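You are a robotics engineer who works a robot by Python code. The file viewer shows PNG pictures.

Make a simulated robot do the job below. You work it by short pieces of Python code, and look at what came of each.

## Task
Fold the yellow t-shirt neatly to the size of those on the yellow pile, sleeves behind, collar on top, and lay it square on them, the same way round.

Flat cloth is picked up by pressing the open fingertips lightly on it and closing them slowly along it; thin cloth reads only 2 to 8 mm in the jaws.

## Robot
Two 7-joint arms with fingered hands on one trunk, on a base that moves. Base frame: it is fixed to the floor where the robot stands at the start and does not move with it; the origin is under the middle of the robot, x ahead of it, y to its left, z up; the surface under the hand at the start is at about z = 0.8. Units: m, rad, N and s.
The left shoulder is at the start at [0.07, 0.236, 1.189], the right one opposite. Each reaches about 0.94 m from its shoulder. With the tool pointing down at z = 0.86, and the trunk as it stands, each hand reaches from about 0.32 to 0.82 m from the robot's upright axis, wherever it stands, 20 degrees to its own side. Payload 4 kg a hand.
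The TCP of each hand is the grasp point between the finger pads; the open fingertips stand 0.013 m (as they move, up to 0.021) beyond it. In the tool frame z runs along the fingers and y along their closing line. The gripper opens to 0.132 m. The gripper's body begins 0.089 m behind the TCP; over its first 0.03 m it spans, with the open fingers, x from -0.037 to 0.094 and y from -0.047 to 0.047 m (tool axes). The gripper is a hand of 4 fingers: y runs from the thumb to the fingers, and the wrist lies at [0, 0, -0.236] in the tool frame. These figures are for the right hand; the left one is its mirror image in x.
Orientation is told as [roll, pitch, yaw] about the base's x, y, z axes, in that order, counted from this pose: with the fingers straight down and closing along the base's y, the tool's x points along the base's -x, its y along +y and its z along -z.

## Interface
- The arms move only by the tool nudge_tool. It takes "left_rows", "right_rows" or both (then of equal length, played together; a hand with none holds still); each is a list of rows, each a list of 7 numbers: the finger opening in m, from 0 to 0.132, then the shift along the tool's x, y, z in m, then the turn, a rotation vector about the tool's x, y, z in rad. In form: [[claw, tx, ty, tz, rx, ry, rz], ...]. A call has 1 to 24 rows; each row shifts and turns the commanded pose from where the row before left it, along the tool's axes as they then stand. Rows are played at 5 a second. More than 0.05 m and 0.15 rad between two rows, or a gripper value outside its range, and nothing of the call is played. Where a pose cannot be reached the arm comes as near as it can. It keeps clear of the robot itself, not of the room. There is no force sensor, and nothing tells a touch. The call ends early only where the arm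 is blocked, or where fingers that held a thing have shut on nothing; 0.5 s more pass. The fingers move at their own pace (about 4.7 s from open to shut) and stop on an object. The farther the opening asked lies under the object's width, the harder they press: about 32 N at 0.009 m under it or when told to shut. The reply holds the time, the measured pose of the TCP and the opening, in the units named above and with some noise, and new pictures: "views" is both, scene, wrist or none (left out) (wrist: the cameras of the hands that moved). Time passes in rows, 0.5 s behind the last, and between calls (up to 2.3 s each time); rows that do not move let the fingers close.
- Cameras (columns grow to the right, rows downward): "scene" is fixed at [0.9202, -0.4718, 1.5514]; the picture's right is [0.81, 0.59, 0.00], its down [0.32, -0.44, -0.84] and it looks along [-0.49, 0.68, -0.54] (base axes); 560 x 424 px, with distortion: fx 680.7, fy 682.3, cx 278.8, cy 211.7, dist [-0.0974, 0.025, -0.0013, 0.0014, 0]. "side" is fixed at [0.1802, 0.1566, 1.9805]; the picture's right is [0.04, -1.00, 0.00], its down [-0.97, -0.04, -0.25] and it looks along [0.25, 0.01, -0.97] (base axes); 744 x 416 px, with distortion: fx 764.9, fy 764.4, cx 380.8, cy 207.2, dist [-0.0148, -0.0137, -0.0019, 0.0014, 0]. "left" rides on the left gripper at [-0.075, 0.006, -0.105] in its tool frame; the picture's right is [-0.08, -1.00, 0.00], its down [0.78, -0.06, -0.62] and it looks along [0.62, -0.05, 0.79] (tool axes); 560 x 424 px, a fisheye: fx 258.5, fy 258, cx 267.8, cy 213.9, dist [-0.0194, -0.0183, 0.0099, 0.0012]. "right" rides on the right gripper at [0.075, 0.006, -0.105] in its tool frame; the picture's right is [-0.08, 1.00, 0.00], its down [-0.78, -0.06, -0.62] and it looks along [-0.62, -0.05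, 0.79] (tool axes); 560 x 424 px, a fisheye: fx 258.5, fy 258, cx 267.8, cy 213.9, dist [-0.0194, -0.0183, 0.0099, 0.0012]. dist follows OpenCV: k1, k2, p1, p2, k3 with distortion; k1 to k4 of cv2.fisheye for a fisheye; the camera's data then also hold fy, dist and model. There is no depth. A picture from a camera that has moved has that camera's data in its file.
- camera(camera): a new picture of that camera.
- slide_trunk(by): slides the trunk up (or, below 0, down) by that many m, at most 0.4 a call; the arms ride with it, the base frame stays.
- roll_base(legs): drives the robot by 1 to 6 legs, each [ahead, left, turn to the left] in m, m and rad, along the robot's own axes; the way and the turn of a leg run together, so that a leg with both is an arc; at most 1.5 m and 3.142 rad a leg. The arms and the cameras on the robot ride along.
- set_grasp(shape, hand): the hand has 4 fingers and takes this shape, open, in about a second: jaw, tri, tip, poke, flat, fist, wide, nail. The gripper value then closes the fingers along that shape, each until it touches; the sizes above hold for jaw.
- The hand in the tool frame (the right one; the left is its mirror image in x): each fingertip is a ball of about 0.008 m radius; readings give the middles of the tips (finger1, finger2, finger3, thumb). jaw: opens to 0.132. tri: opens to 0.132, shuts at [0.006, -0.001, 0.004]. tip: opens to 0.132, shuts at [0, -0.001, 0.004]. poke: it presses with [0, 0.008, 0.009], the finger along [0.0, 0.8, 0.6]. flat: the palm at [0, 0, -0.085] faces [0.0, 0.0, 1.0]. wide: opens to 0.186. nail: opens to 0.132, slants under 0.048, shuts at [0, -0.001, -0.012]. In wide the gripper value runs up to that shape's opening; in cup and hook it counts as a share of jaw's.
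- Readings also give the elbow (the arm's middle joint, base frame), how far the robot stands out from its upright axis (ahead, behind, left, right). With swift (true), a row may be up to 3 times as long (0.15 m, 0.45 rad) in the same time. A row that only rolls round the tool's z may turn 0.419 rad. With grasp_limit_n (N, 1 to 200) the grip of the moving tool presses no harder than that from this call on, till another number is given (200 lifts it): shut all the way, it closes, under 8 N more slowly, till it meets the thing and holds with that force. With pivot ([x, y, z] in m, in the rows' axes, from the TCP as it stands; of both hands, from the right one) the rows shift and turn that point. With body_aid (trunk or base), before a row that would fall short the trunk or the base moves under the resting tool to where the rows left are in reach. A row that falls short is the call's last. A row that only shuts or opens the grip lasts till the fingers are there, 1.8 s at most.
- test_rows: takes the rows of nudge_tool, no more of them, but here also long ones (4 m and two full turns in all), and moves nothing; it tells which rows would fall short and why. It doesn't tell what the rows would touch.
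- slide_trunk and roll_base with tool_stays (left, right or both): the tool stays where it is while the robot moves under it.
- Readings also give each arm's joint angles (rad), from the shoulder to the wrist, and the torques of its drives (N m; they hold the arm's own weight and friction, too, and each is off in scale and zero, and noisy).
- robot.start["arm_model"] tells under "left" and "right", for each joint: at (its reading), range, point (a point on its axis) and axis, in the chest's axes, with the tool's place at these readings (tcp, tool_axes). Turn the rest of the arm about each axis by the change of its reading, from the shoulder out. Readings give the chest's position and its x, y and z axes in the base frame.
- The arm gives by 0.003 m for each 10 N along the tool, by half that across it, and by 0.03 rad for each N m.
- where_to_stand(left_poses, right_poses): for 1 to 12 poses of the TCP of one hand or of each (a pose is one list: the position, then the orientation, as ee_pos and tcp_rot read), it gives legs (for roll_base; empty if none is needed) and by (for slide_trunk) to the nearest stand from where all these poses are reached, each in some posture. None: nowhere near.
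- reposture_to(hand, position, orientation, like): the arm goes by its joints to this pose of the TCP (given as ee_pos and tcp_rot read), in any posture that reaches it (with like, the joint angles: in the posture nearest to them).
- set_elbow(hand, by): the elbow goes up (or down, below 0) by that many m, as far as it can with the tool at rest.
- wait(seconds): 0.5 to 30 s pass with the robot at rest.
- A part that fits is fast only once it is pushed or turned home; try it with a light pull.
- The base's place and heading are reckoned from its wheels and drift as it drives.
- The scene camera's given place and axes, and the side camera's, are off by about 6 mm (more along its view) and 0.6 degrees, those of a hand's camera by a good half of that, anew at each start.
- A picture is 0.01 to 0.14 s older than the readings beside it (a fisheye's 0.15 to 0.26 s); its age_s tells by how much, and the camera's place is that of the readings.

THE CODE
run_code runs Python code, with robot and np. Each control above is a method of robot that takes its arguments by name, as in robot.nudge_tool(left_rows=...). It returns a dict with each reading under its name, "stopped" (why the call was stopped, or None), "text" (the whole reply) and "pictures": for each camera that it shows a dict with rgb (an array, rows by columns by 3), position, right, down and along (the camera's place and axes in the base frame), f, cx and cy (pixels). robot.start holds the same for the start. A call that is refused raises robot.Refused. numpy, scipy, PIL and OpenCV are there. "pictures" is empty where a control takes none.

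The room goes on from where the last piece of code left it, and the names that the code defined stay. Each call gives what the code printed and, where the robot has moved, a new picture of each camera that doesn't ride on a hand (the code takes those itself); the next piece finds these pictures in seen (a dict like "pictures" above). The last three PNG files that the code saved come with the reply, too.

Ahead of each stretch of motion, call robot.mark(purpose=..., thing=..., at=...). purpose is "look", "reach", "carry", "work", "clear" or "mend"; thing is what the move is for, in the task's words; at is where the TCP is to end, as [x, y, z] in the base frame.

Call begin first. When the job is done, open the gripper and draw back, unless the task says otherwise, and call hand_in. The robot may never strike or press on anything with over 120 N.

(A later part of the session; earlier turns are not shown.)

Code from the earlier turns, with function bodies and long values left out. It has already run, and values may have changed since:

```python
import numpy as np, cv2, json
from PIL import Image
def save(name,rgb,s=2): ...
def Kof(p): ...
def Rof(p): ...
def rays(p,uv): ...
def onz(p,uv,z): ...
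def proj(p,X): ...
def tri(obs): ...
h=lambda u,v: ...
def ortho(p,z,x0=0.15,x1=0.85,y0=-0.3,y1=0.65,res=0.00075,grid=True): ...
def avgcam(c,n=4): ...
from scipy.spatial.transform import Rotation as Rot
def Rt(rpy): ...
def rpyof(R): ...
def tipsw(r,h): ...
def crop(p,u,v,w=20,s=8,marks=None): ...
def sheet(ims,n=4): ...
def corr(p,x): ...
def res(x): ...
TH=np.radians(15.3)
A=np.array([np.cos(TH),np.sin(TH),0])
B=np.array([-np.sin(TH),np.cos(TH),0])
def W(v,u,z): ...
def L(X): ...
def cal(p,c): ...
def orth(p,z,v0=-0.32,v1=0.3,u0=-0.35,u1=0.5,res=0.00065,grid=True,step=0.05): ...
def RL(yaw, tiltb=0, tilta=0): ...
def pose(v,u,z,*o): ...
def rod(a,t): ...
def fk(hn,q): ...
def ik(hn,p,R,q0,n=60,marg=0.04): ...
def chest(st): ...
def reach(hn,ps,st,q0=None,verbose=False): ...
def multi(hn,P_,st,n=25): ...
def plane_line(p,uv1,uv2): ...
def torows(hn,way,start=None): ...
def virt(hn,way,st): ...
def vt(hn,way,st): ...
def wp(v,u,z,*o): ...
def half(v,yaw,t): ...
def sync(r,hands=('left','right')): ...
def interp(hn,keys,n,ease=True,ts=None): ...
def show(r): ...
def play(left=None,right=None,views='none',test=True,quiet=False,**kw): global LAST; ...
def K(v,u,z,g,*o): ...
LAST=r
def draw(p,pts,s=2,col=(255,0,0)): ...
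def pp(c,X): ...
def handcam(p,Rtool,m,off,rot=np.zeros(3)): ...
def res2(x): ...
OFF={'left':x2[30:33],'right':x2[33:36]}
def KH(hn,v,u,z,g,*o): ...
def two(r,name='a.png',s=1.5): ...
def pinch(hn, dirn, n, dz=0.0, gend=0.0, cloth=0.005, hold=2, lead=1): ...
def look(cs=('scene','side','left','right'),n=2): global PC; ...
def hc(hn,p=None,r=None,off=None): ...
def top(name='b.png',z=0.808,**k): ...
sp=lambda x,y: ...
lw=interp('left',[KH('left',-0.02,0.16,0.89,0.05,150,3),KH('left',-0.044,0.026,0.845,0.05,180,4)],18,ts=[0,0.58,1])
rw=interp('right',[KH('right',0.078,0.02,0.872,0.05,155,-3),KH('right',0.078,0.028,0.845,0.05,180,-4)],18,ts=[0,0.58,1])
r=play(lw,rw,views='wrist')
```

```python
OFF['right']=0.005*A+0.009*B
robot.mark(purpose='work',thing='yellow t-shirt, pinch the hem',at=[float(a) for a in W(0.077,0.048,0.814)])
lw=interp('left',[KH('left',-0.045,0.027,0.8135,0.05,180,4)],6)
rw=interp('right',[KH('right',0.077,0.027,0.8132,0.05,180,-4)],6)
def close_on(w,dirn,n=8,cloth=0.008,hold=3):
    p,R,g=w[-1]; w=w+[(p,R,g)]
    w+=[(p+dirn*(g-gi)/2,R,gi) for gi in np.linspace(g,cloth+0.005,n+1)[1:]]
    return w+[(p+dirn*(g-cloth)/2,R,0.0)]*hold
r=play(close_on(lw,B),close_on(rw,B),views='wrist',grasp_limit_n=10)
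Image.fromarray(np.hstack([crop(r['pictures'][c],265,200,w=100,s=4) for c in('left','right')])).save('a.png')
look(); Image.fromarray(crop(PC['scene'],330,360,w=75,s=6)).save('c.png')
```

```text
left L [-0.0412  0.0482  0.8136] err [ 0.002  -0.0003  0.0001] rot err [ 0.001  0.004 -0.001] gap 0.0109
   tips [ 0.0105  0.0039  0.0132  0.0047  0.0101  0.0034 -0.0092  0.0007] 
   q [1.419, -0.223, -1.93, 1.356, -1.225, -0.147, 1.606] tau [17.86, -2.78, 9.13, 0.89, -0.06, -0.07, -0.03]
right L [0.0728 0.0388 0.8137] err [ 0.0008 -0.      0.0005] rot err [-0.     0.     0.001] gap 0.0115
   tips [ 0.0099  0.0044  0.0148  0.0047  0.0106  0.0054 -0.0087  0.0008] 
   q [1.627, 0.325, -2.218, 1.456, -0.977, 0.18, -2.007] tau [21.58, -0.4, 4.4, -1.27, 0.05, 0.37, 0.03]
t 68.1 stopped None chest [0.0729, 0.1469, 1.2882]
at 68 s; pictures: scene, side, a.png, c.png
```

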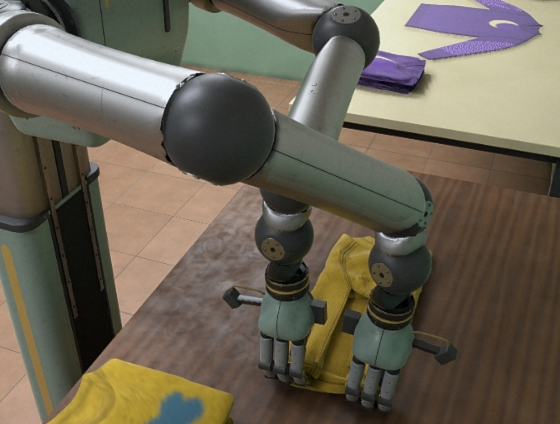

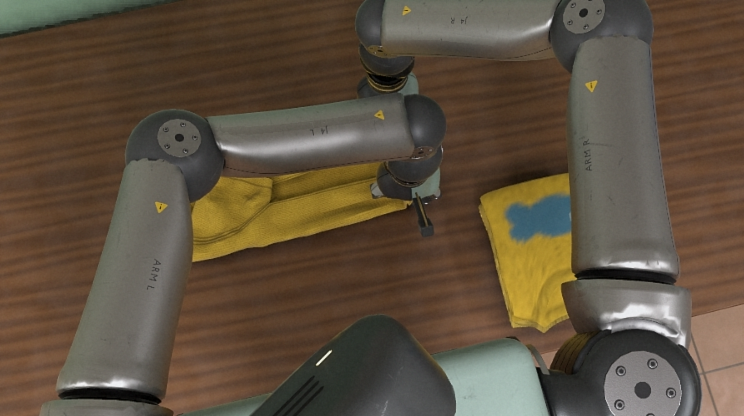

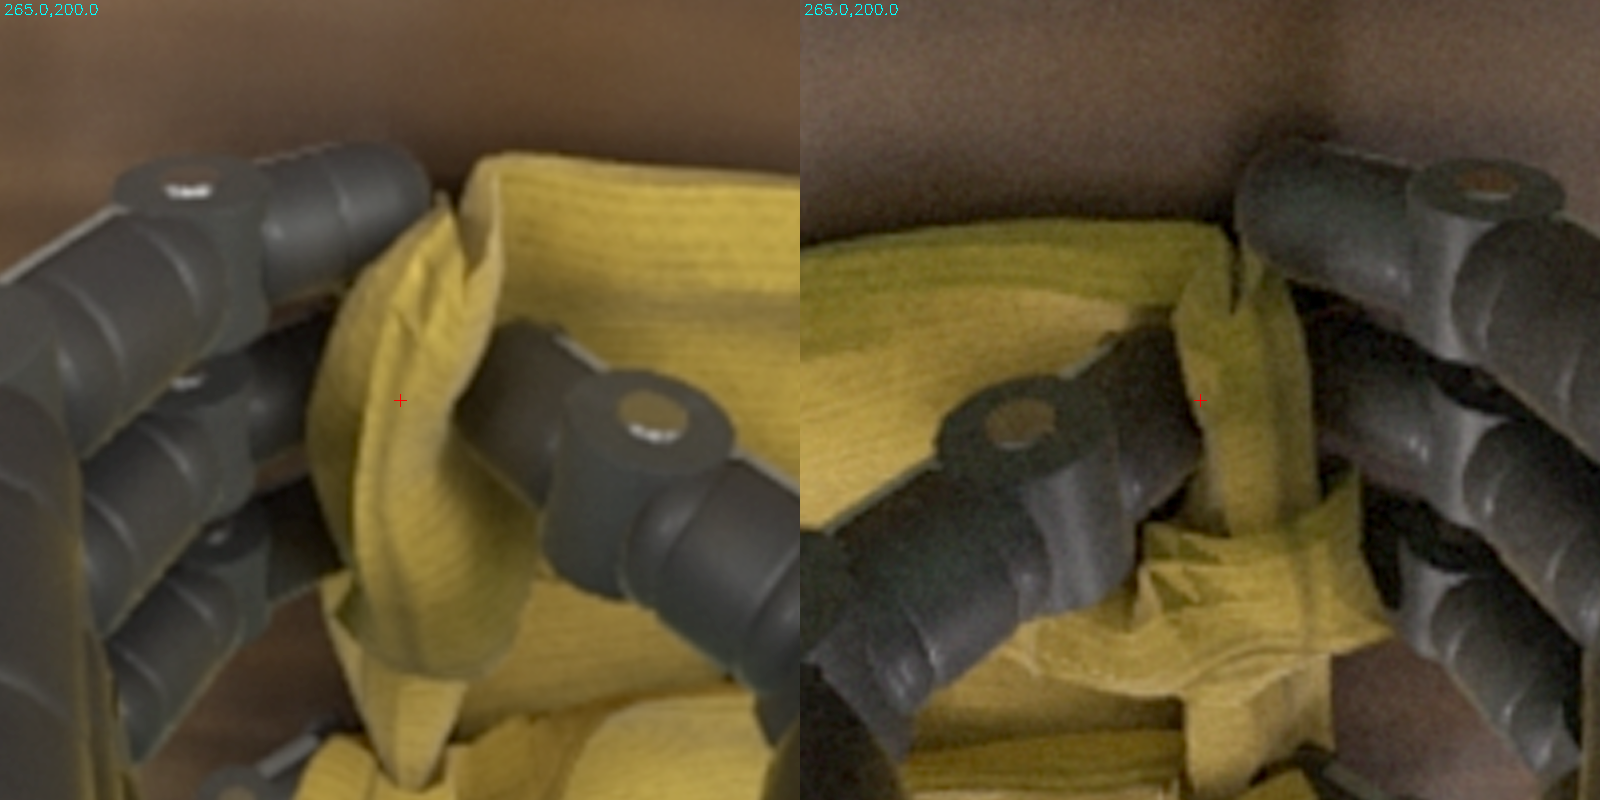

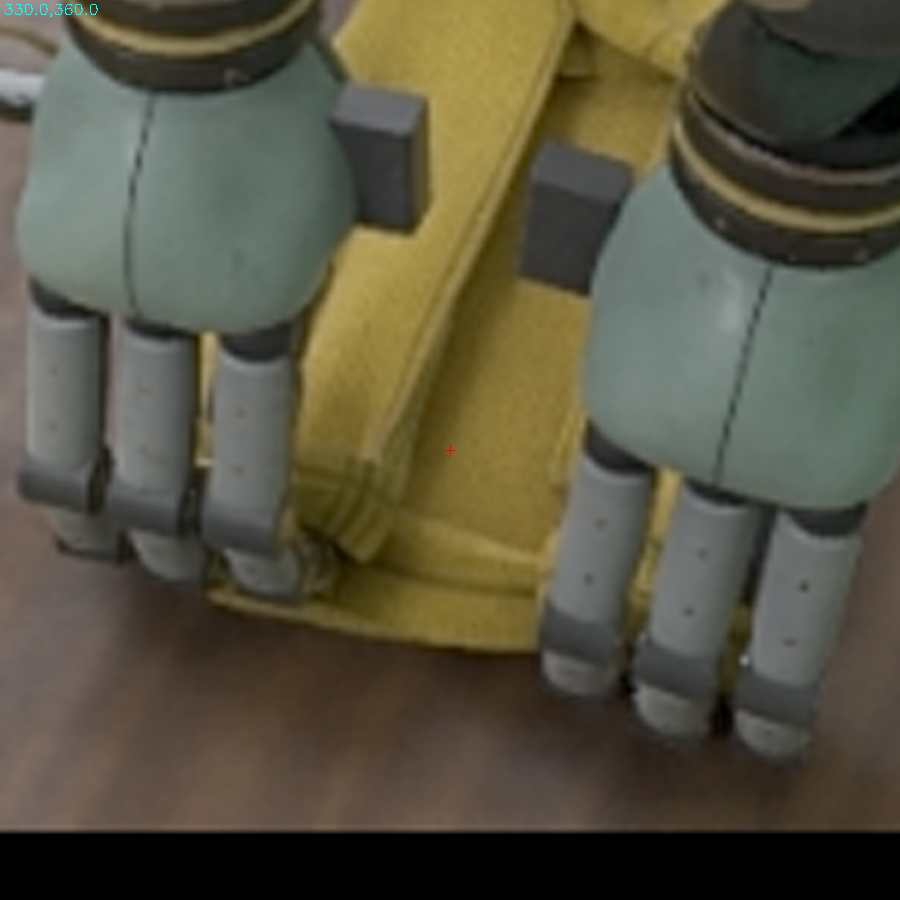

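```python
def standnow(r=None):
    r=r or LAST; xy=r['robot x, y, heading']; l=L([xy[0],xy[1],0]); return (l[0],l[1],np.degrees(xy[2]-TH),r['chest position'][2])
def vt2(lw,rw,st):
    c,Rc=chest(st); c0,R0c=chest(standnow())
    f=lambda w:[(c0+R0c@Rc.T@(p-c),R0c@Rc.T@R,g) for p,R,g in w]
    t=robot.test_rows(left_rows=torows('left',f(lw)),right_rows=torows('right',f(rw)))['text']
    return [l[:150] for l in t.split('\n') if 'fingertips' not in l]
def pair(u,z,g,tilt,vl=-0.045,vr=0.077,s=4): return KH('left',vl,u,z,g,180,s,tilt),KH('right',vr,u,z,g,180,-s,tilt)
def pairs(lst,**k):
    ps=[pair(*a,**k) for a in lst]; return [p[0] for p in ps],[p[1] for p in ps]
print(standnow())
lw,rw=pairs([(0.14,0.9,0,-3),(0.225,0.975,0,-8),(0.31,0.92,0,-20),(0.385,0.85,0,-30),(0.41,0.85,0.02,-10),(0.45,0.85,0.02,8),(0.41,0.815,0.06,0),(0.25,0.815,0.06,0),(0.25,1.08,0,0)])
for st in [(-0.465,0.31,0,1.289),(-0.465,0.33,0,1.289),(-0.465,0.25,20,1.289),(-0.465,0.28,15,1.289),(-0.48,0.22,25,1.289),(-0.48,0.19,30,1.289),(-0.48,0.15,35,1.289)]:
    print(st,vt2(lw,rw,st))
robot.mark(purpose='work',thing='yellow t-shirt, fold the hem up to the shoulders',at=[float(a) for a in W(0.077,0.385,0.85)])
lk,rk=pairs([(0.13,0.893,0,-4),(0.222,0.972,0,-9)])
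r=play(interp('left',lk,14),interp('right',rk,14),views='wrist'); two(r)
```

```text
(np.float64(-0.4643730388476128), np.float64(0.18842955455683472), np.float64(-0.8041677831901747), 1.2882)
(-0.465, 0.31, 0, 1.289) ['right hand would fall short: row 4, 5 (row 4: the arm would meet the other arm; short by 0.087 m and 0.157 rad; another posture of the arm reaches the']
(-0.465, 0.33, 0, 1.289) ['right hand would fall short: row 4, 5 (row 4: the arm would meet the other arm; short by 0.097 m and 0.175 rad; another posture of the arm reaches the']
(-0.465, 0.25, 20, 1.289) ["left hand would fall short: row 1, 4 (row 1: the arm would meet the robot's body; short by 0.023 m and 0.052 rad; another posture of the arm reaches t", 'right hand would fall short: row 4 (row 4: joint 3 at its end (1 is at the shoulder); short by 0.021 m and 0.035 rad; another posture of the arm reach']
(-0.465, 0.28, 15, 1.289) ["left hand would fall short: row 1, 4 (row 1: the arm would meet the robot's body; short by 0.019 m and 0.035 rad; another posture of the arm reaches t", 'right hand would fall short: row 4 (row 4: the arm would meet the other arm; short by 0.024 m and 0.035 rad; another posture of the arm reaches the la']
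(-0.48, 0.22, 25, 1.289) ["left hand would fall short: row 1, 4 (row 1: the arm would meet the robot's body; short by 0.036 m and 0.105 rad; another posture of the arm reaches t", 'right hand would fall short: row 4, 5 (row 4: joint 3, 5 at its end (1 is at the shoulder); short by 0.024 m and 0.052 rad; another posture of the arm']
(-0.48, 0.19, 30, 1.289) ["left hand would fall short: row 1 (row 1: the arm would meet the robot's body; short by 0.042 m and 0.14 rad; another posture of the arm reaches the l", 'right hand would fall short: row 4, 5 (row 4: joint 3, 5 at its end (1 is at the shoulder); short by 0.027 m and 0.052 rad; another posture of the arm']
(-0.48, 0.15, 35, 1.289) ["left hand would fall short: row 1 (row 1: the arm would meet the robot's body; short by 0.036 m and 0.14 rad; another posture of the arm reaches the l", 'right hand would fall short: row 4, 5 (row 4: joint 3, 5 at its end (1 is at the shoulder); short by 0.035 m and 0.07 rad; another posture of the arm ']
left L [-0.0412  0.2227  0.9711] err [ 0.0018  0.0002 -0.0009] rot err [ 0.002  0.007 -0.001] gap 0.0086
   tips [ 0.0073  0.0037  0.0132  0.0047  0.0074  0.0043 -0.0079  0.0004] 
   q [1.735, 0.466, -1.777, 2.129, -1.236, -0.028, 1.672] tau [17.23, -0.8, 9.9, 0.08, 0.29, -0.15, 0.0]
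right L [0.0728 0.2139 0.9717] err [ 0.0005  0.0011 -0.0003] rot err [-0.002  0.003  0.001] gap 0.0063
   tips [ 0.0072  0.0026  0.0139  0.0061  0.0076  0.0044 -0.009   0.0021] 
   q [1.88, -0.187, -2.126, 1.213, -1.279, 0.531, -1.808] tau [23.32, 3.31, 4.95, -4.52, -0.27, 0.25, 0.11]
t 72.2 stopped None chest [0.0727, 0.1494, 1.2881]
at 72 s; pictures: scene, side, a.png
```

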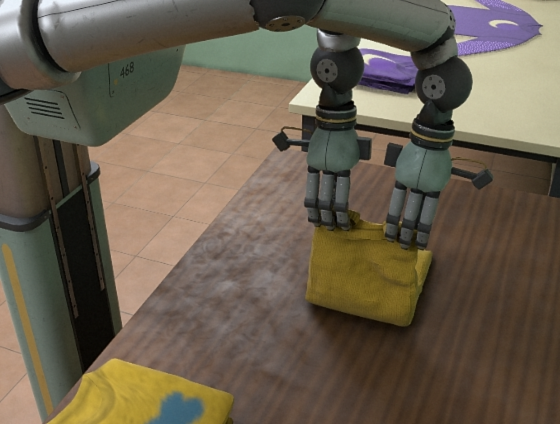

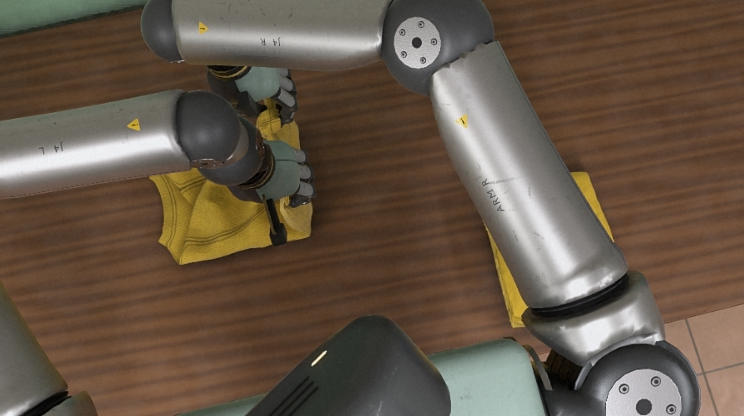

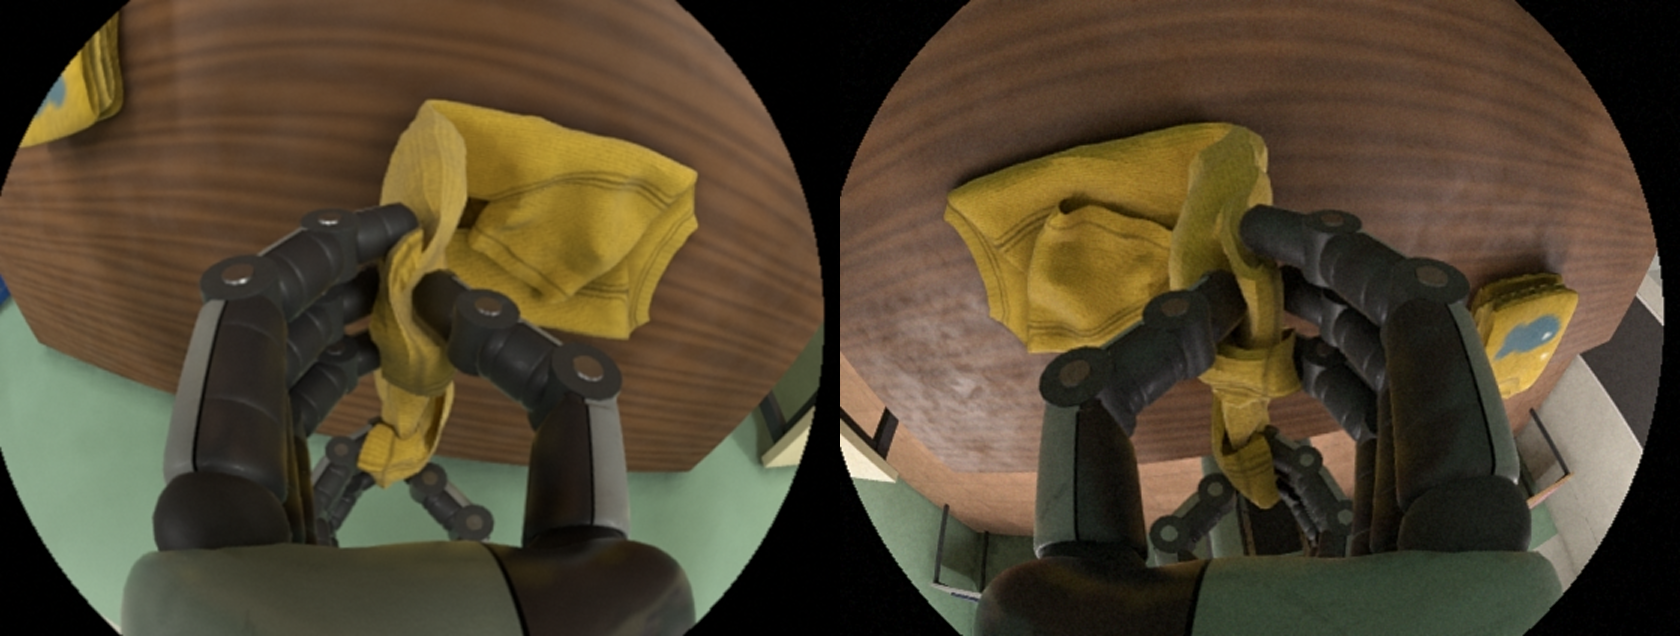

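```python
for tl in (-16,-22):
  for s_ in (4,7):
    lw,rw=pairs([(0.225,0.975,0,-9),(0.31,0.92,0,-15),(0.385,0.85,0,tl),(0.41,0.85,0.02,-10),(0.45,0.85,0.02,8),(0.41,0.815,0.06,0),(0.25,0.815,0.06,0),(0.25,1.08,0,0)],s=s_)
    for st in [(-0.465,0.31,0,1.289),(-0.465,0.35,0,1.289),(-0.465,0.28,15,1.289),(-0.5,0.30,10,1.289),(-0.48,0.22,25,1.289),(-0.465,0.33,5,1.38)]:
        print(tl,s_,st,[t[:110] for t in vt2(lw,rw,st)])
```

```text
-16 4 (-0.465, 0.31, 0, 1.289) ['right hand would fall short: row 3, 4 (row 3: joint 2, 5 at its end (1 is at the shoulder); short by 0.024 m a']
-16 4 (-0.465, 0.35, 0, 1.289) ['every row is in reach']
-16 4 (-0.465, 0.28, 15, 1.289) ['every row is in reach']
-16 4 (-0.5, 0.3, 10, 1.289) ['right hand would fall short: row 3 (row 3: the arm would meet the other arm; short by 0.006 m and 0.0 rad; ano']
-16 4 (-0.48, 0.22, 25, 1.289) ['every row is in reach']
-16 4 (-0.465, 0.33, 5, 1.38) ['right hand would fall short: row 3 (row 3: the arm would meet the other arm; short by 0.013 m and 0.0 rad; ano']
-16 7 (-0.465, 0.31, 0, 1.289) ['right hand would fall short: row 3, 4, 5 (row 3: joint 2, 5 at its end (1 is at the shoulder); short by 0.041 ']
-16 7 (-0.465, 0.35, 0, 1.289) ['every row is in reach']
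-16 7 (-0.465, 0.28, 15, 1.289) ['every row is in reach']
-16 7 (-0.5, 0.3, 10, 1.289) ['every row is in reach']
-16 7 (-0.48, 0.22, 25, 1.289) ['every row is in reach']
-16 7 (-0.465, 0.33, 5, 1.38) ['right hand would fall short: row 3 (row 3: joint 2, 3 at its end (1 is at the shoulder); short by 0.011 m and ']
-22 4 (-0.465, 0.31, 0, 1.289) ['right hand would fall short: row 3, 4 (row 3: the arm would meet the other arm; short by 0.063 m and 0.07 rad;']
-22 4 (-0.465, 0.35, 0, 1.289) ['right hand would fall short: row 3 (row 3: the arm would meet the other arm; short by 0.03 m and 0.035 rad; an']
-22 4 (-0.465, 0.28, 15, 1.289) ['every row is in reach']
-22 4 (-0.5, 0.3, 10, 1.289) ['right hand would fall short: row 3, 4 (row 3: the arm would meet the other arm; short by 0.04 m and 0.035 rad;']
-22 4 (-0.48, 0.22, 25, 1.289) ['every row is in reach']
-22 4 (-0.465, 0.33, 5, 1.38) ['right hand would fall short: row 3, 4 (row 3: joint 2 at its end (1 is at the shoulder); short by 0.026 m and ']
-22 7 (-0.465, 0.31, 0, 1.289) ['right hand would fall short: row 3, 4, 5 (row 3: joint 2, 5 at its end (1 is at the shoulder); short by 0.058 ']
-22 7 (-0.465, 0.35, 0, 1.289) ['right hand would fall short: row 3, 4 (row 3: joint 2, 5 at its end (1 is at the shoulder); short by 0.028 m a']
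-22 7 (-0.465, 0.28, 15, 1.289) ['every row is in reach']
-22 7 (-0.5, 0.3, 10, 1.289) ['right hand would fall short: row 3, 4 (row 3: joint 2, 3 at its end (1 is at the shoulder); short by 0.026 m a']
-22 7 (-0.48, 0.22, 25, 1.289) ['every row is in reach']
-22 7 (-0.465, 0.33, 5, 1.38) ['right hand would fall short: row 3, 4 (row 3: joint 2, 3 at its end (1 is at the shoulder); short by 0.035 m a']
at 72 s; pictures: scene, side
```

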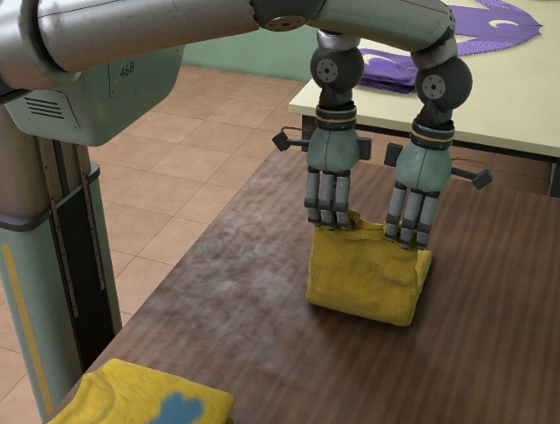

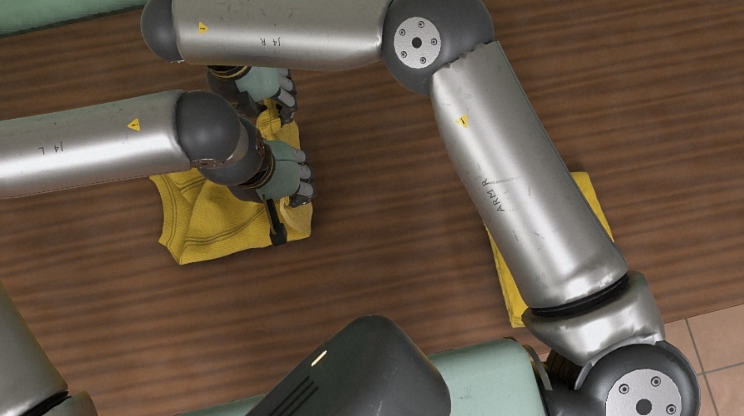

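```python
def legto(st,r=None):
    r=r or LAST; x0,y0,h0=r['robot x, y, heading']; d=W(st[0],st[1],0)[:2]-[x0,y0]; th=TH+np.radians(st[2])-h0
    a=h0+th/2; v=np.array([[np.cos(a),np.sin(a)],[-np.sin(a),np.cos(a)]])@d/np.sinc(th/2/np.pi)
    return [float(v[0]),float(v[1]),float(th)]
st2=(-0.475,0.24,22,1.289)
lw,rw=pairs([(0.225,0.975,0,-9),(0.31,0.92,0,-15),(0.385,0.85,0,-22),(0.41,0.85,0.02,-10),(0.45,0.85,0.02,8),(0.41,0.815,0.06,0),(0.25,0.815,0.06,0),(0.25,1.08,0,0)])
t=vt2(lw,rw,st2); print(t); assert 'every' in t[0]
r=robot.roll_base(legs=[legto(st2)],tool_stays='both'); LAST=r; show(r); print(standnow())
sync(r)
lk,rk=pairs([(0.30,0.925,0,-15),(0.36,0.878,0,-20)])
r=play(interp('left',lk,11),interp('right',rk,11),views='wrist'); two(r); top(z=0.81)
Image.fromarray(crop(PC['scene'],380,260,w=90,s=5)).save('c.png')
```

```text
['every row is in reach']
left L [-0.0404  0.2092  0.9716] err [ 0.0062 -0.0126 -0.0004] rot err [ 0.002  0.003 -0.021] gap 0.0086
   tips [ 0.0073  0.0037  0.0132  0.0047  0.0074  0.0043 -0.0079  0.0004] 
   q [1.724, -0.157, -1.742, 1.628, -1.201, 0.094, 1.431] tau [17.24, 2.1, 10.44, -0.17, 0.42, -0.09, 0.02]
right L [0.073  0.1969 0.9717] err [ 0.0052 -0.0152 -0.0003] rot err [-0.005 -0.002 -0.025] gap 0.0061
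   tips [ 0.0072  0.0026  0.0139  0.0061  0.0076  0.0044 -0.0079  0.0023] 
   q [1.974, 0.546, -2.183, 1.787, -1.285, 0.314, -1.606] tau [20.43, -2.37, 5.68, -3.89, -0.24, 0.22, 0.04]
t 76.1 stopped None chest [0.0499, 0.1959, 1.2881]
(np.float64(-0.4764998306213385), np.float64(0.23694914772574635), np.float64(20.739045313728777), 1.2881)
left L [-0.0438  0.3626  0.8781] err [-0.0012  0.0014  0.0001] rot err [ 0.001 -0.006 -0.003] gap 0.0084
   tips [ 0.0073  0.0037  0.0132  0.0047  0.0074  0.0043 -0.0079  0.0004] 
   q [1.522, 0.368, -1.88, 1.812, -0.922, -0.019, 1.056] tau [19.27, -1.14, 10.43, 1.11, 0.68, 0.03, -0.01]
right L [0.0716 0.3538 0.8785] err [-0.0012  0.0026  0.0005] rot err [ 0.001 -0.002 -0.001] gap 0.0061
   tips [ 0.0072  0.0026  0.0139  0.0061  0.0076  0.0044 -0.0079  0.0023] 
   q [1.674, -0.124, -2.295, 1.047, -1.337, 0.494, -1.67] tau [24.23, 0.31, 3.06, -4.4, -0.61, 0.2, 0.07]
t 79.3 stopped None chest [0.0484, 0.1988, 1.2887]
at 83 s; pictures: scene, side, a.png, b.png, c.png
```

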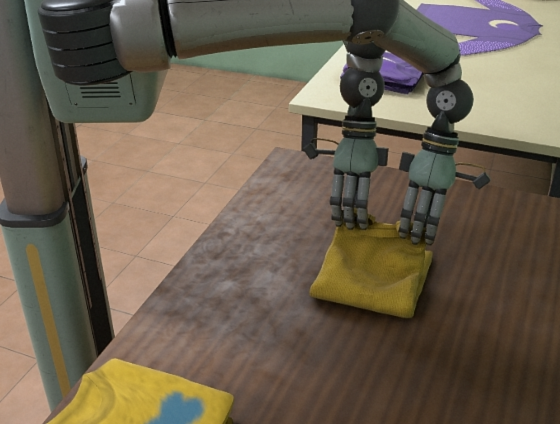

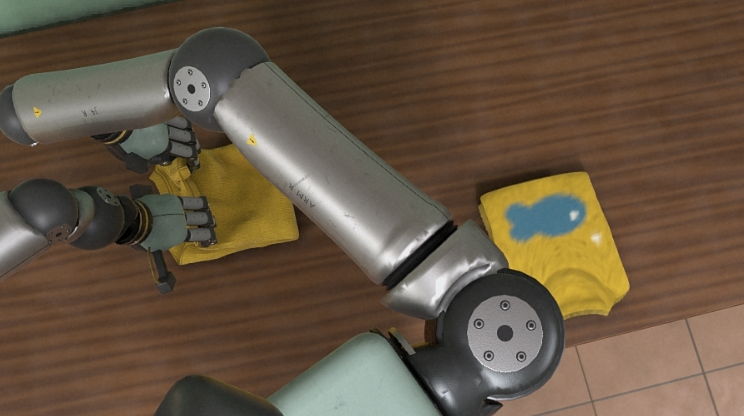

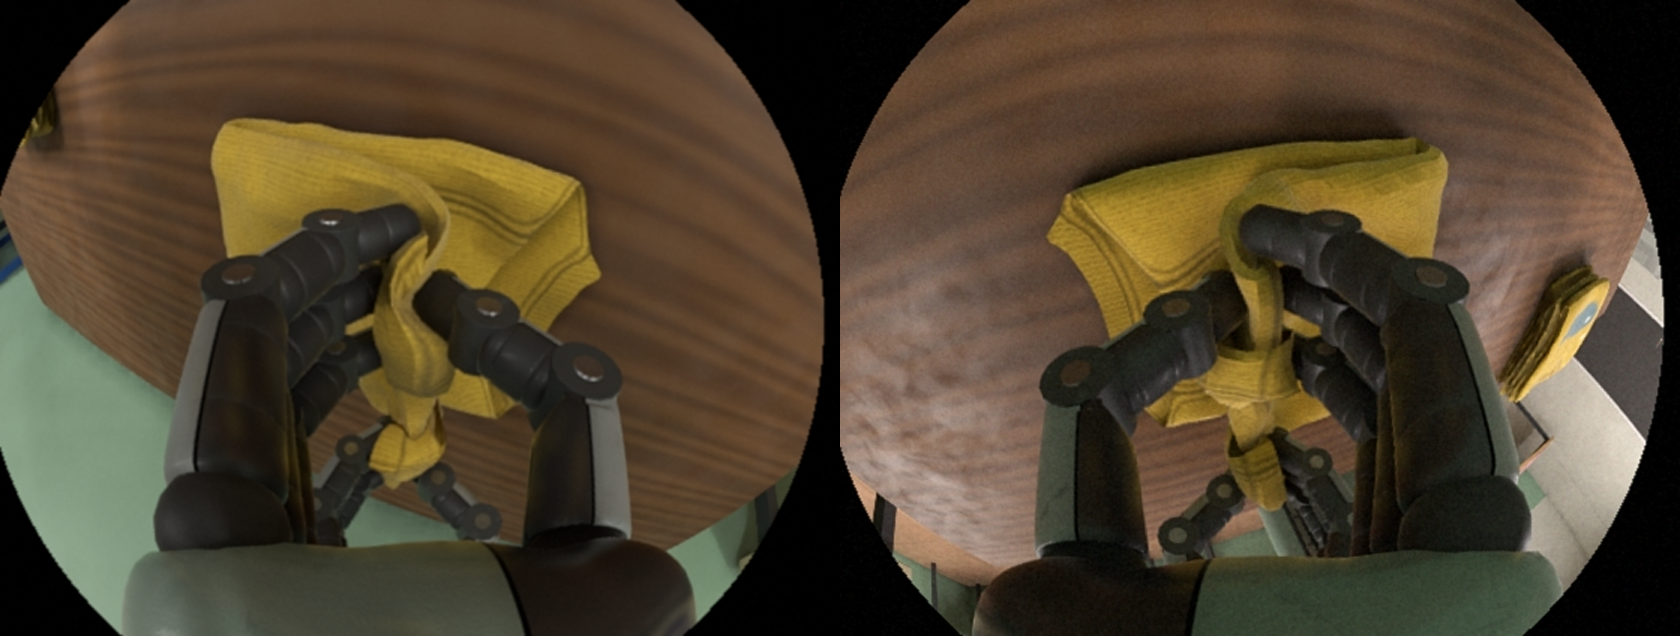

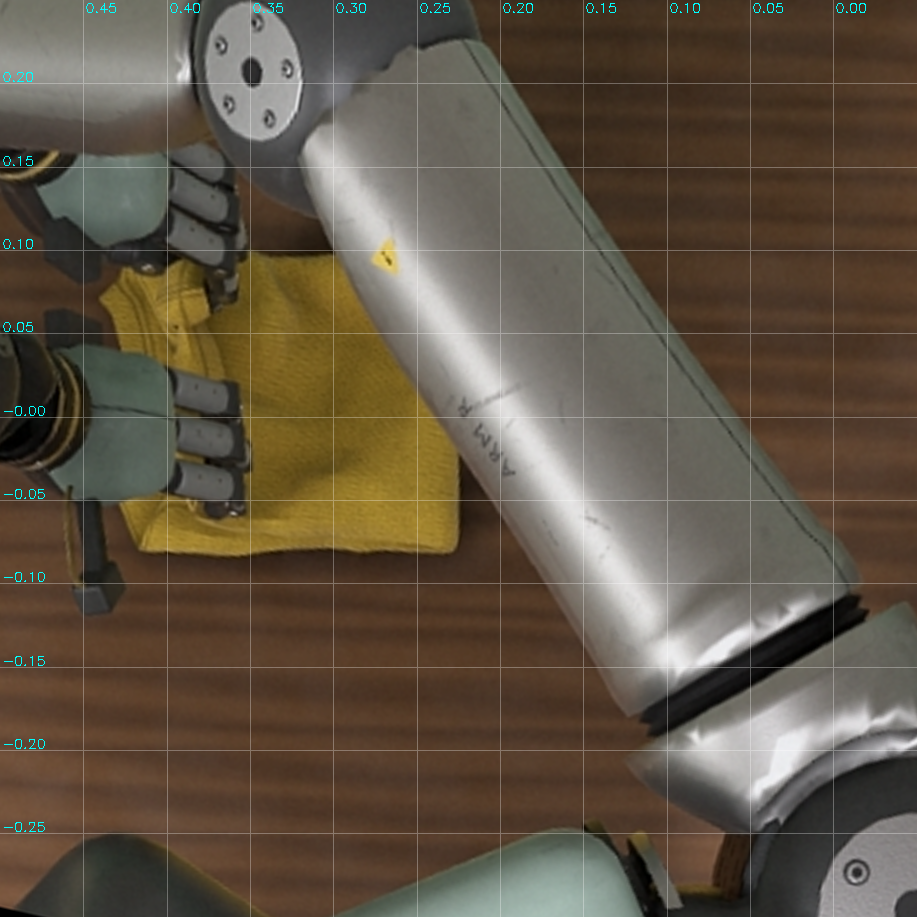

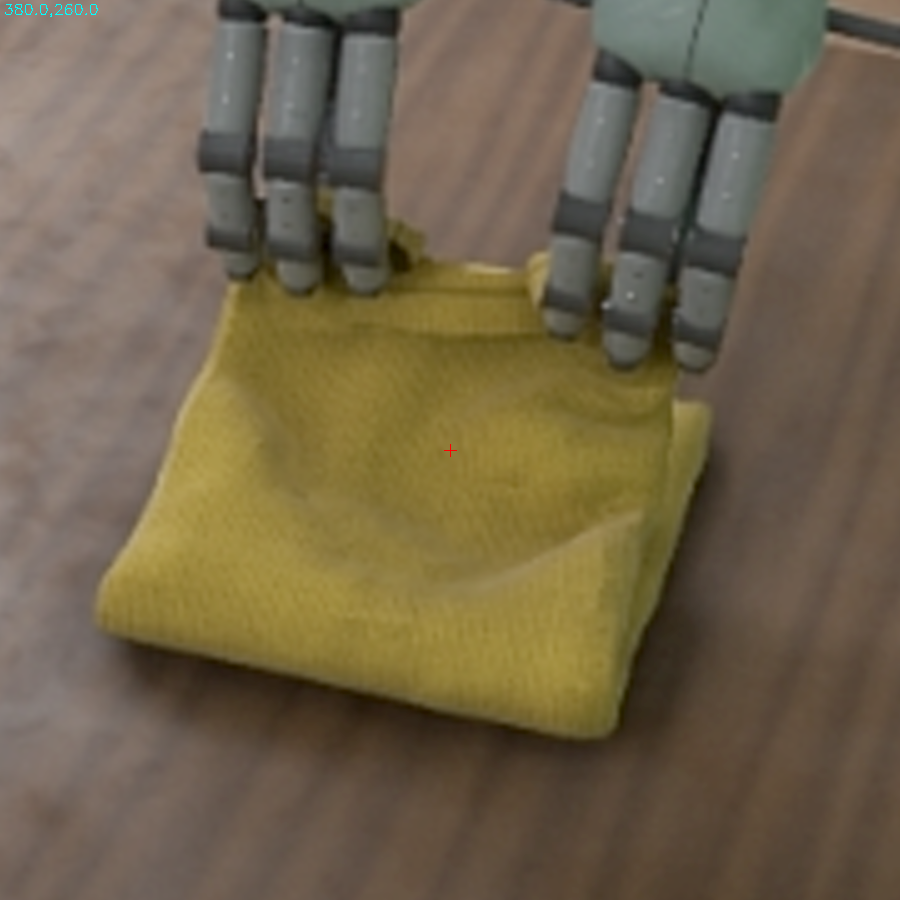

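```python
Image.fromarray(np.hstack([orth(hc(hn),0.806,v0=-0.14,v1=0.16,u0=0.18,u1=0.48,res=0.0005,step=0.02) for hn in('left','right')]+[orth(PC['side'],0.806,v0=-0.14,v1=0.16,u0=0.18,u1=0.48,res=0.0005,step=0.02)])).save('a.png')
sp=lambda x,y:(290+x/5,170+y/5)
print(L(onz(PC['scene'],[sp(98,615),sp(612,730)],0.815)), L(onz(PC['scene'],[sp(708,405)],0.81)))
ims=[]
for c,hn in [('scene','left'),('scene','right'),('side','left'),('side','right')]:
    p=PC[c]; T=tipsw(LAST,hn)+OFF[hn]; uv=proj(p,T); rad=0.008*p['f']/np.linalg.norm(T-p['position'],axis=1)
    ims+= [crop(p,*uv[1],w=28,s=6,marks=[(a,b,r_) for (a,b),r_ in zip(uv,rad)])]
Image.fromarray(sheet(ims)).save('c.png')
```

```text
[[-0.0771  0.2232  0.815 ]
 [ 0.0984  0.2282  0.815 ]] [[0.0939 0.4264 0.81  ]]
at 83 s; pictures: a.png, c.png
```

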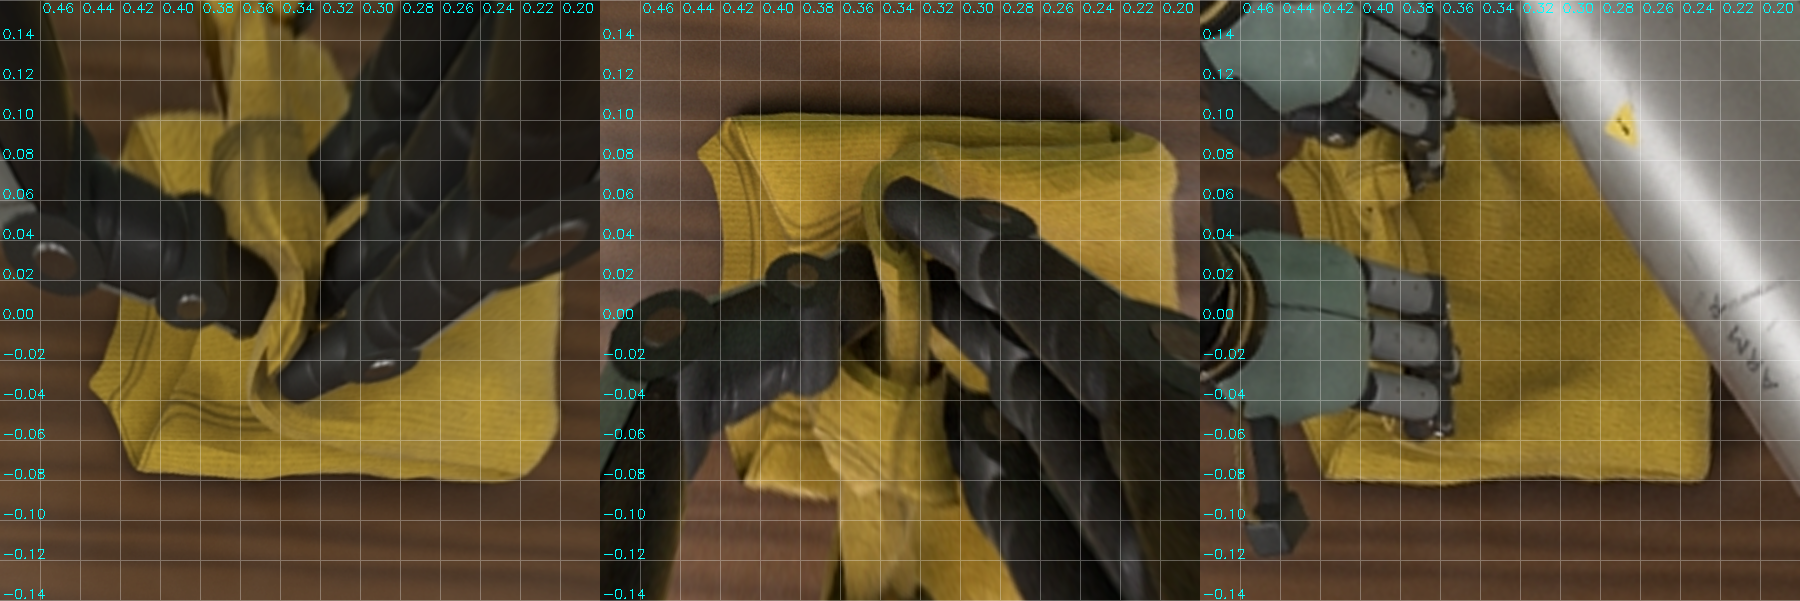

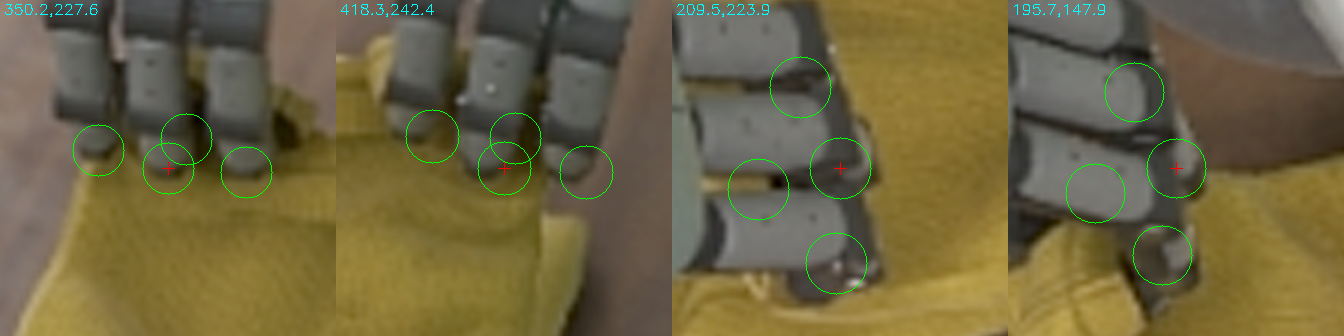

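```python
OFF['left']=-0.004*A+0.004*B; OFF['right']=0.001*A+0.014*B
robot.mark(purpose='work',thing='yellow t-shirt, lay the hem on the shoulders',at=[float(a) for a in W(0.074,0.385,0.84)])
kw=dict(vl=-0.05,vr=0.073)
lk,rk=pairs([(0.384,0.84,0,-22)],**kw)
lw=interp('left',lk,6,ease=False); rw=interp('right',rk,6,ease=False)
r=play(lw,rw,quiet=True)
robot.mark(purpose='clear',thing='yellow t-shirt, hem',at=[float(a) for a in W(0.074,0.45,0.88)])
lk,rk=pairs([(0.395,0.844,0.024,-14),(0.452,0.843,0.026,6),(0.455,0.885,0.05,2)],**kw)
r=play(interp('left',lk,17,ts=[0,0.3,0.76,1],ease=False),interp('right',rk,17,ts=[0,0.3,0.76,1],ease=False),views='wrist'); two(r); top(z=0.815,v0=-0.16,v1=0.18,u0=0.15,u1=0.52,res=0.0004,step=0.02)
Image.fromarray(crop(PC['scene'],380,260,w=90,s=5)).save('c.png')
```

```text
left L [-0.0467  0.4528  0.8848] err [-0.0012  0.0015 -0.0002] rot err [-0.001 -0.003  0.001] gap 0.0485
   tips [ 0.033   0.0053  0.0333  0.0058  0.0324  0.0056 -0.0349  0.0042] 
   q [1.658, 0.283, -1.97, 1.819, -1.189, -0.091, 1.161] tau [18.99, -0.64, 9.69, 0.2, 0.06, -0.14, -0.03]
right L [0.0711 0.4433 0.8849] err [-0.0014  0.0019 -0.0001] rot err [ 0.003  0.002 -0.001] gap 0.0483
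   tips [ 0.0325  0.0052  0.0329  0.0054  0.0326  0.0061 -0.0332  0.0051] 
   q [1.667, 0.038, -2.086, 1.183, -1.086, 0.344, -1.59] tau [23.35, 0.37, 5.05, -4.06, 0.13, 0.37, 0.08]
t 90.3 stopped None chest [0.0488, 0.1982, 1.2883]
at 90 s; pictures: scene, side, a.png, b.png, c.png
```

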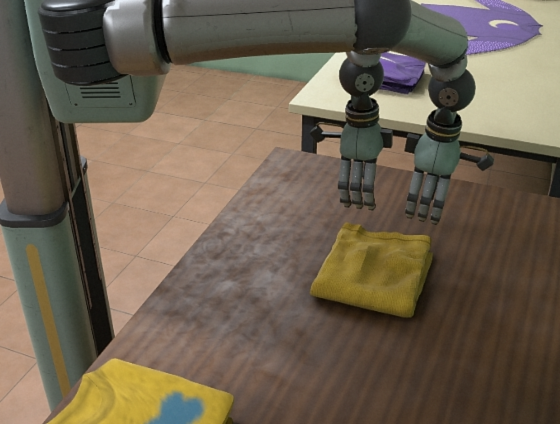

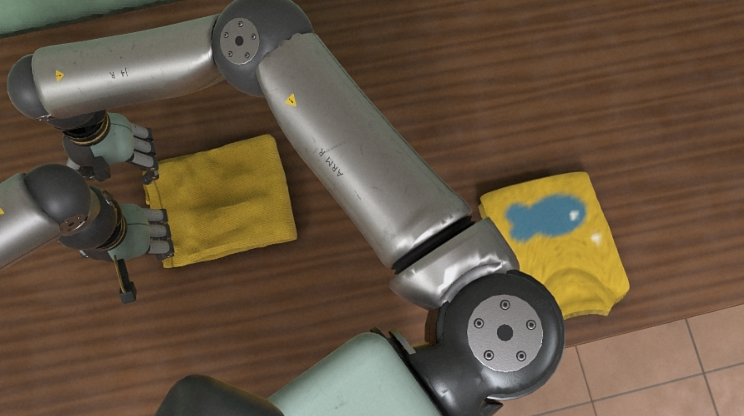

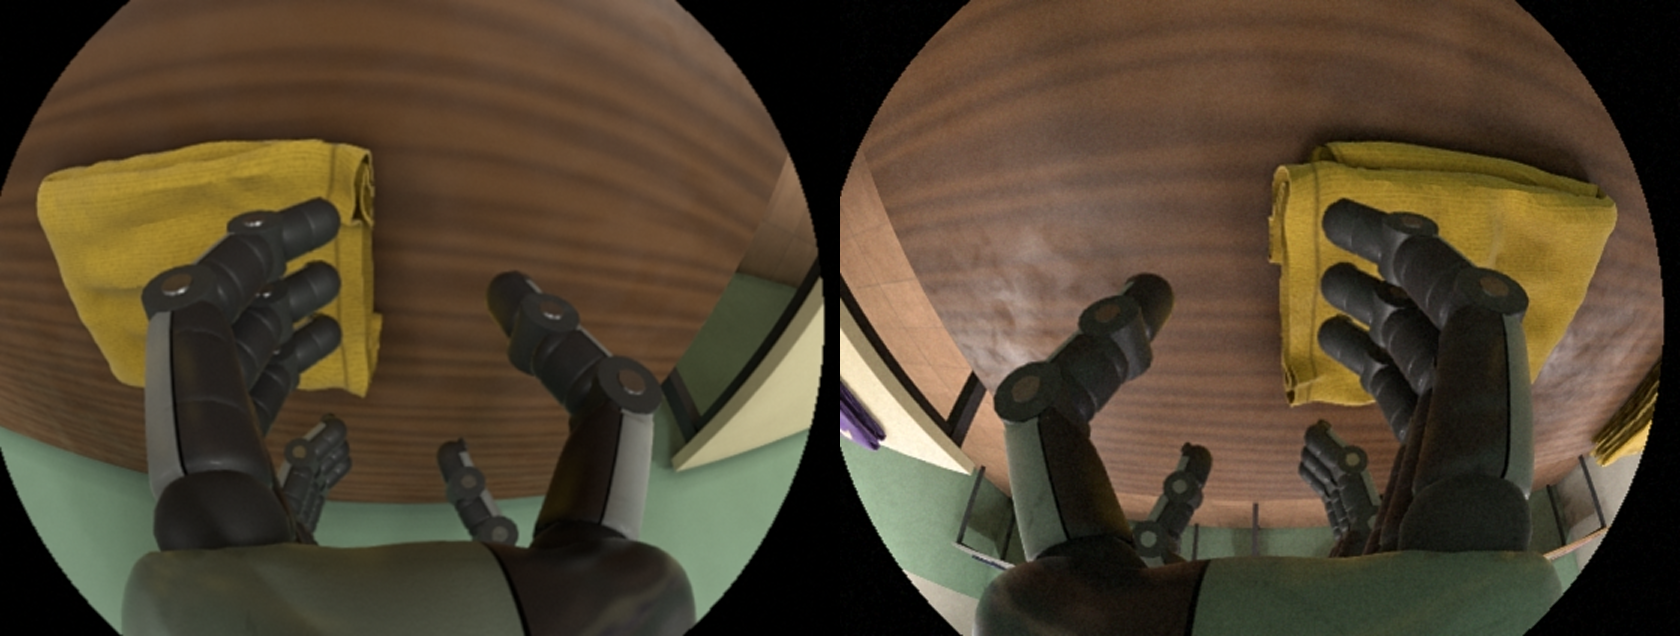

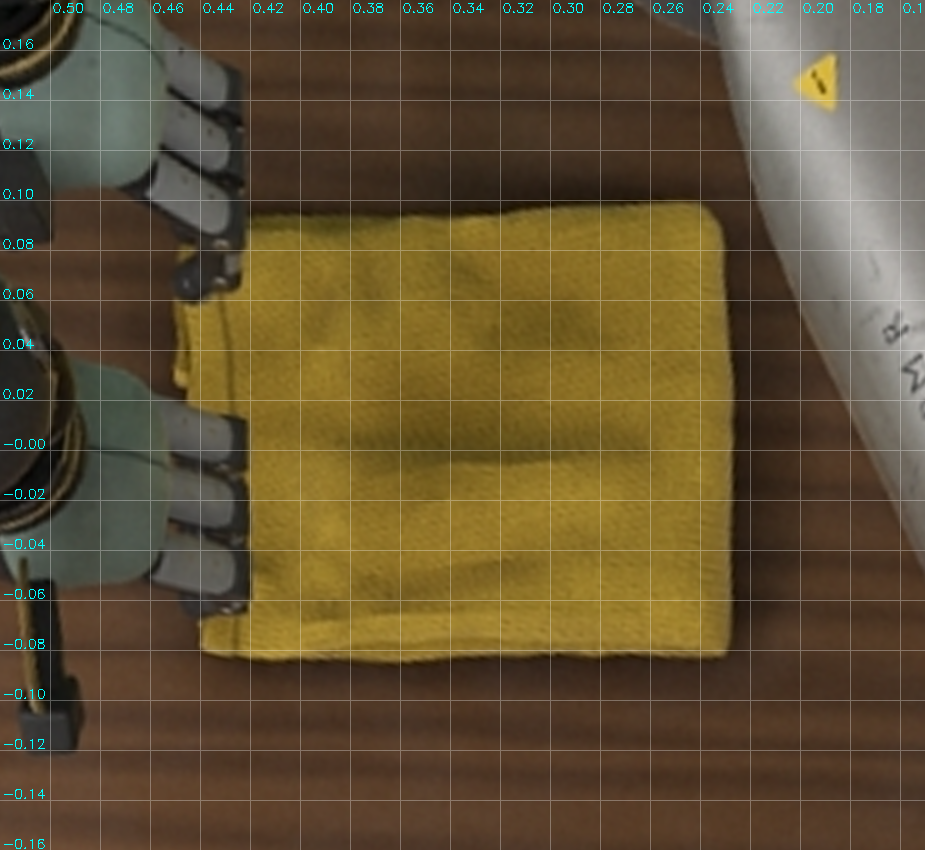

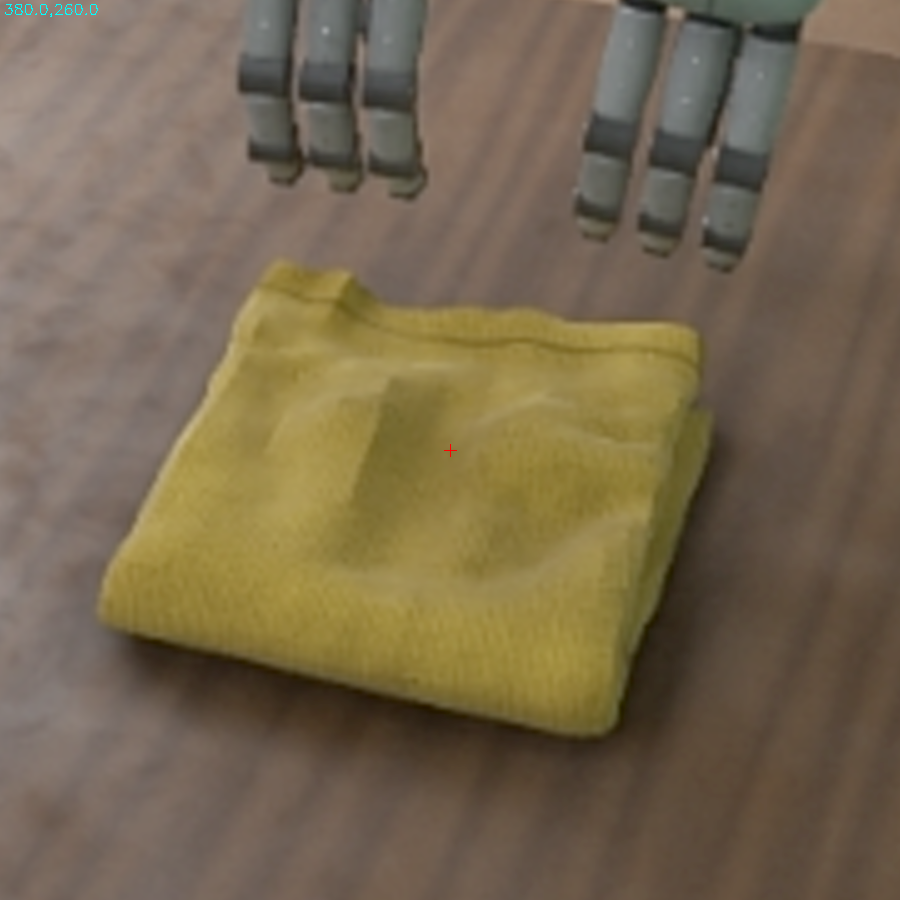

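```python
def gen(cv_,cu,z,g,rot,tilt,sep=0.126,s=4):
    # both hands side by side; rot: turn (deg) of the pair about z from the pick pose; tilt>0: finger side low
    Rz=Rot.from_euler('z',np.radians(rot)).as_matrix(); c=W(cv_,cu,z); out=[]
    for hn,sg in(('left',-1),('right',1)):
        out.append((c+sg*sep/2*(Rz@A)-OFF[hn]*[1,1,0],Rz@RL(180,-sg*s,tilt),g))
    return out
def gens(lst,**k):
    ps=[gen(*a,**k) for a in lst]; return [p[0] for p in ps],[p[1] for p in ps]
def tst(lw,rw):
    t=robot.test_rows(left_rows=torows('left',lw),right_rows=torows('right',rw))['text']
    return [l[:170] for l in t.split('\n') if 'fingertips' not in l]
s2=standnow(); print(s2)
hd=np.radians(s2[2])
for ah,lf in((0.40,0),(0.44,0),(0.44,-0.05)):
    cv_=s2[0]+ah*np.cos(hd)-lf*np.sin(hd); cu=s2[1]+ah*np.sin(hd)+lf*np.cos(hd)
    lw,rw=gens([(0.008,0.25,0.875,0.055,0,7),(0.008,0.25,0.817,0.055,0,7),(0.008,0.272,0.818,0.01,0,20),(0.008,0.29,0.93,0,0,10),(0.0,0.31,1.03,0,-10,0),((cv_)/2,(0.31+cu)/2,1.08,0,-40,0),(cv_,cu,1.085,0,-90+s2[2],0)])
    print(ah,lf,cv_,cu,tst(lw,rw))
lay=[(-0.32,-0.147,1.085,0,-90,0),(-0.30,-0.147,1.045,0,-90,-3),(-0.21,-0.147,0.97,0,-90,-15),(-0.125,-0.147,0.90,0,-90,-25),(-0.06,-0.147,0.90,0.03,-90,5),(-0.05,-0.147,0.98,0.06,-90,5)]
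for st in [(-0.70,-0.147,0,1.289),(-0.73,-0.147,0,1.289),(-0.76,-0.147,0,1.289),(-0.70,-0.147,0,1.39),(-0.73,-0.147,0,1.39),(-0.67,-0.147,0,1.42)]:
    print(st,vt2(*gens(lay),st))
```

```text
(np.float64(-0.47652621792633504), np.float64(0.23685269198390055), np.float64(20.739045313728777), 1.2883)
0.4 0 -0.10244504537024407 0.3784975871939297 ['left hand would fall short: row 3 (row 3: joint 2 at its end (1 is at the shoulder); short by 0.012 m and 0.122 rad; another posture of the arm reaches the last pose; wit']
0.44 0 -0.06503692811463502 0.3926620767149326 ['left hand would fall short: row 3 (row 3: joint 2 at its end (1 is at the shoulder); short by 0.012 m and 0.122 rad; another posture of the arm reaches the last pose; wit']
0.44 -0.05 -0.04733131621338138 0.3459019301454212 ['left hand would fall short: row 3 (row 3: joint 2 at its end (1 is at the shoulder); short by 0.012 m and 0.122 rad; another posture of the arm reaches the last pose; wit']
(-0.7, -0.147, 0, 1.289) ['left hand would fall short: row 4 (row 4: the arm would meet the other arm; short by 0.003 m and 0.0 rad; another posture of the arm reaches the last ']
(-0.73, -0.147, 0, 1.289) ['left hand would fall short: row 4, 5 (row 4: the arm would meet the other arm; short by 0.026 m and 0.035 rad; another posture of the arm reaches the ', 'right hand would fall short: row 4 (row 4: the arm would meet the other arm; short by 0.026 m and 0.035 rad; another posture of the arm reaches the la']
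(-0.76, -0.147, 0, 1.289) ['left hand would fall short: row 4, 5 (row 4: the arm would meet the other arm; short by 0.063 m and 0.087 rad; another posture of the arm reaches the ', 'right hand would fall short: row 4, 5 (row 4: the arm would meet the other arm; short by 0.063 m and 0.087 rad; another posture of the arm reaches the']
(-0.7, -0.147, 0, 1.39) ['left hand would fall short: row 4 (row 4: joint 3 at its end (1 is at the shoulder); short by 0.018 m and 0.035 rad; the last pose is in reach with th', 'right hand would fall short: row 4, 5 (row 4: the arm would meet the other arm; short by 0.037 m and 0.052 rad; another posture of the arm reaches the']
(-0.73, -0.147, 0, 1.39) ['left hand would fall short: row 4, 5 (row 4: the arm would meet the other arm; short by 0.058 m and 0.087 rad; another posture of the arm reaches the ', 'right hand would fall short: row 4, 5 (row 4: the arm would meet the other arm; short by 0.049 m and 0.07 rad; another posture of the arm reaches the ']
(-0.67, -0.147, 0, 1.42) ['left hand would fall short: row 4 (row 4: the arm would meet the other arm; short by 0.021 m and 0.035 rad; another posture of the arm reaches the las', 'right hand would fall short: row 4 (row 4: the arm would meet the other arm; short by 0.012 m and 0.017 rad; another posture of the arm reaches the la']
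at 90 s; pictures: scene, side
```

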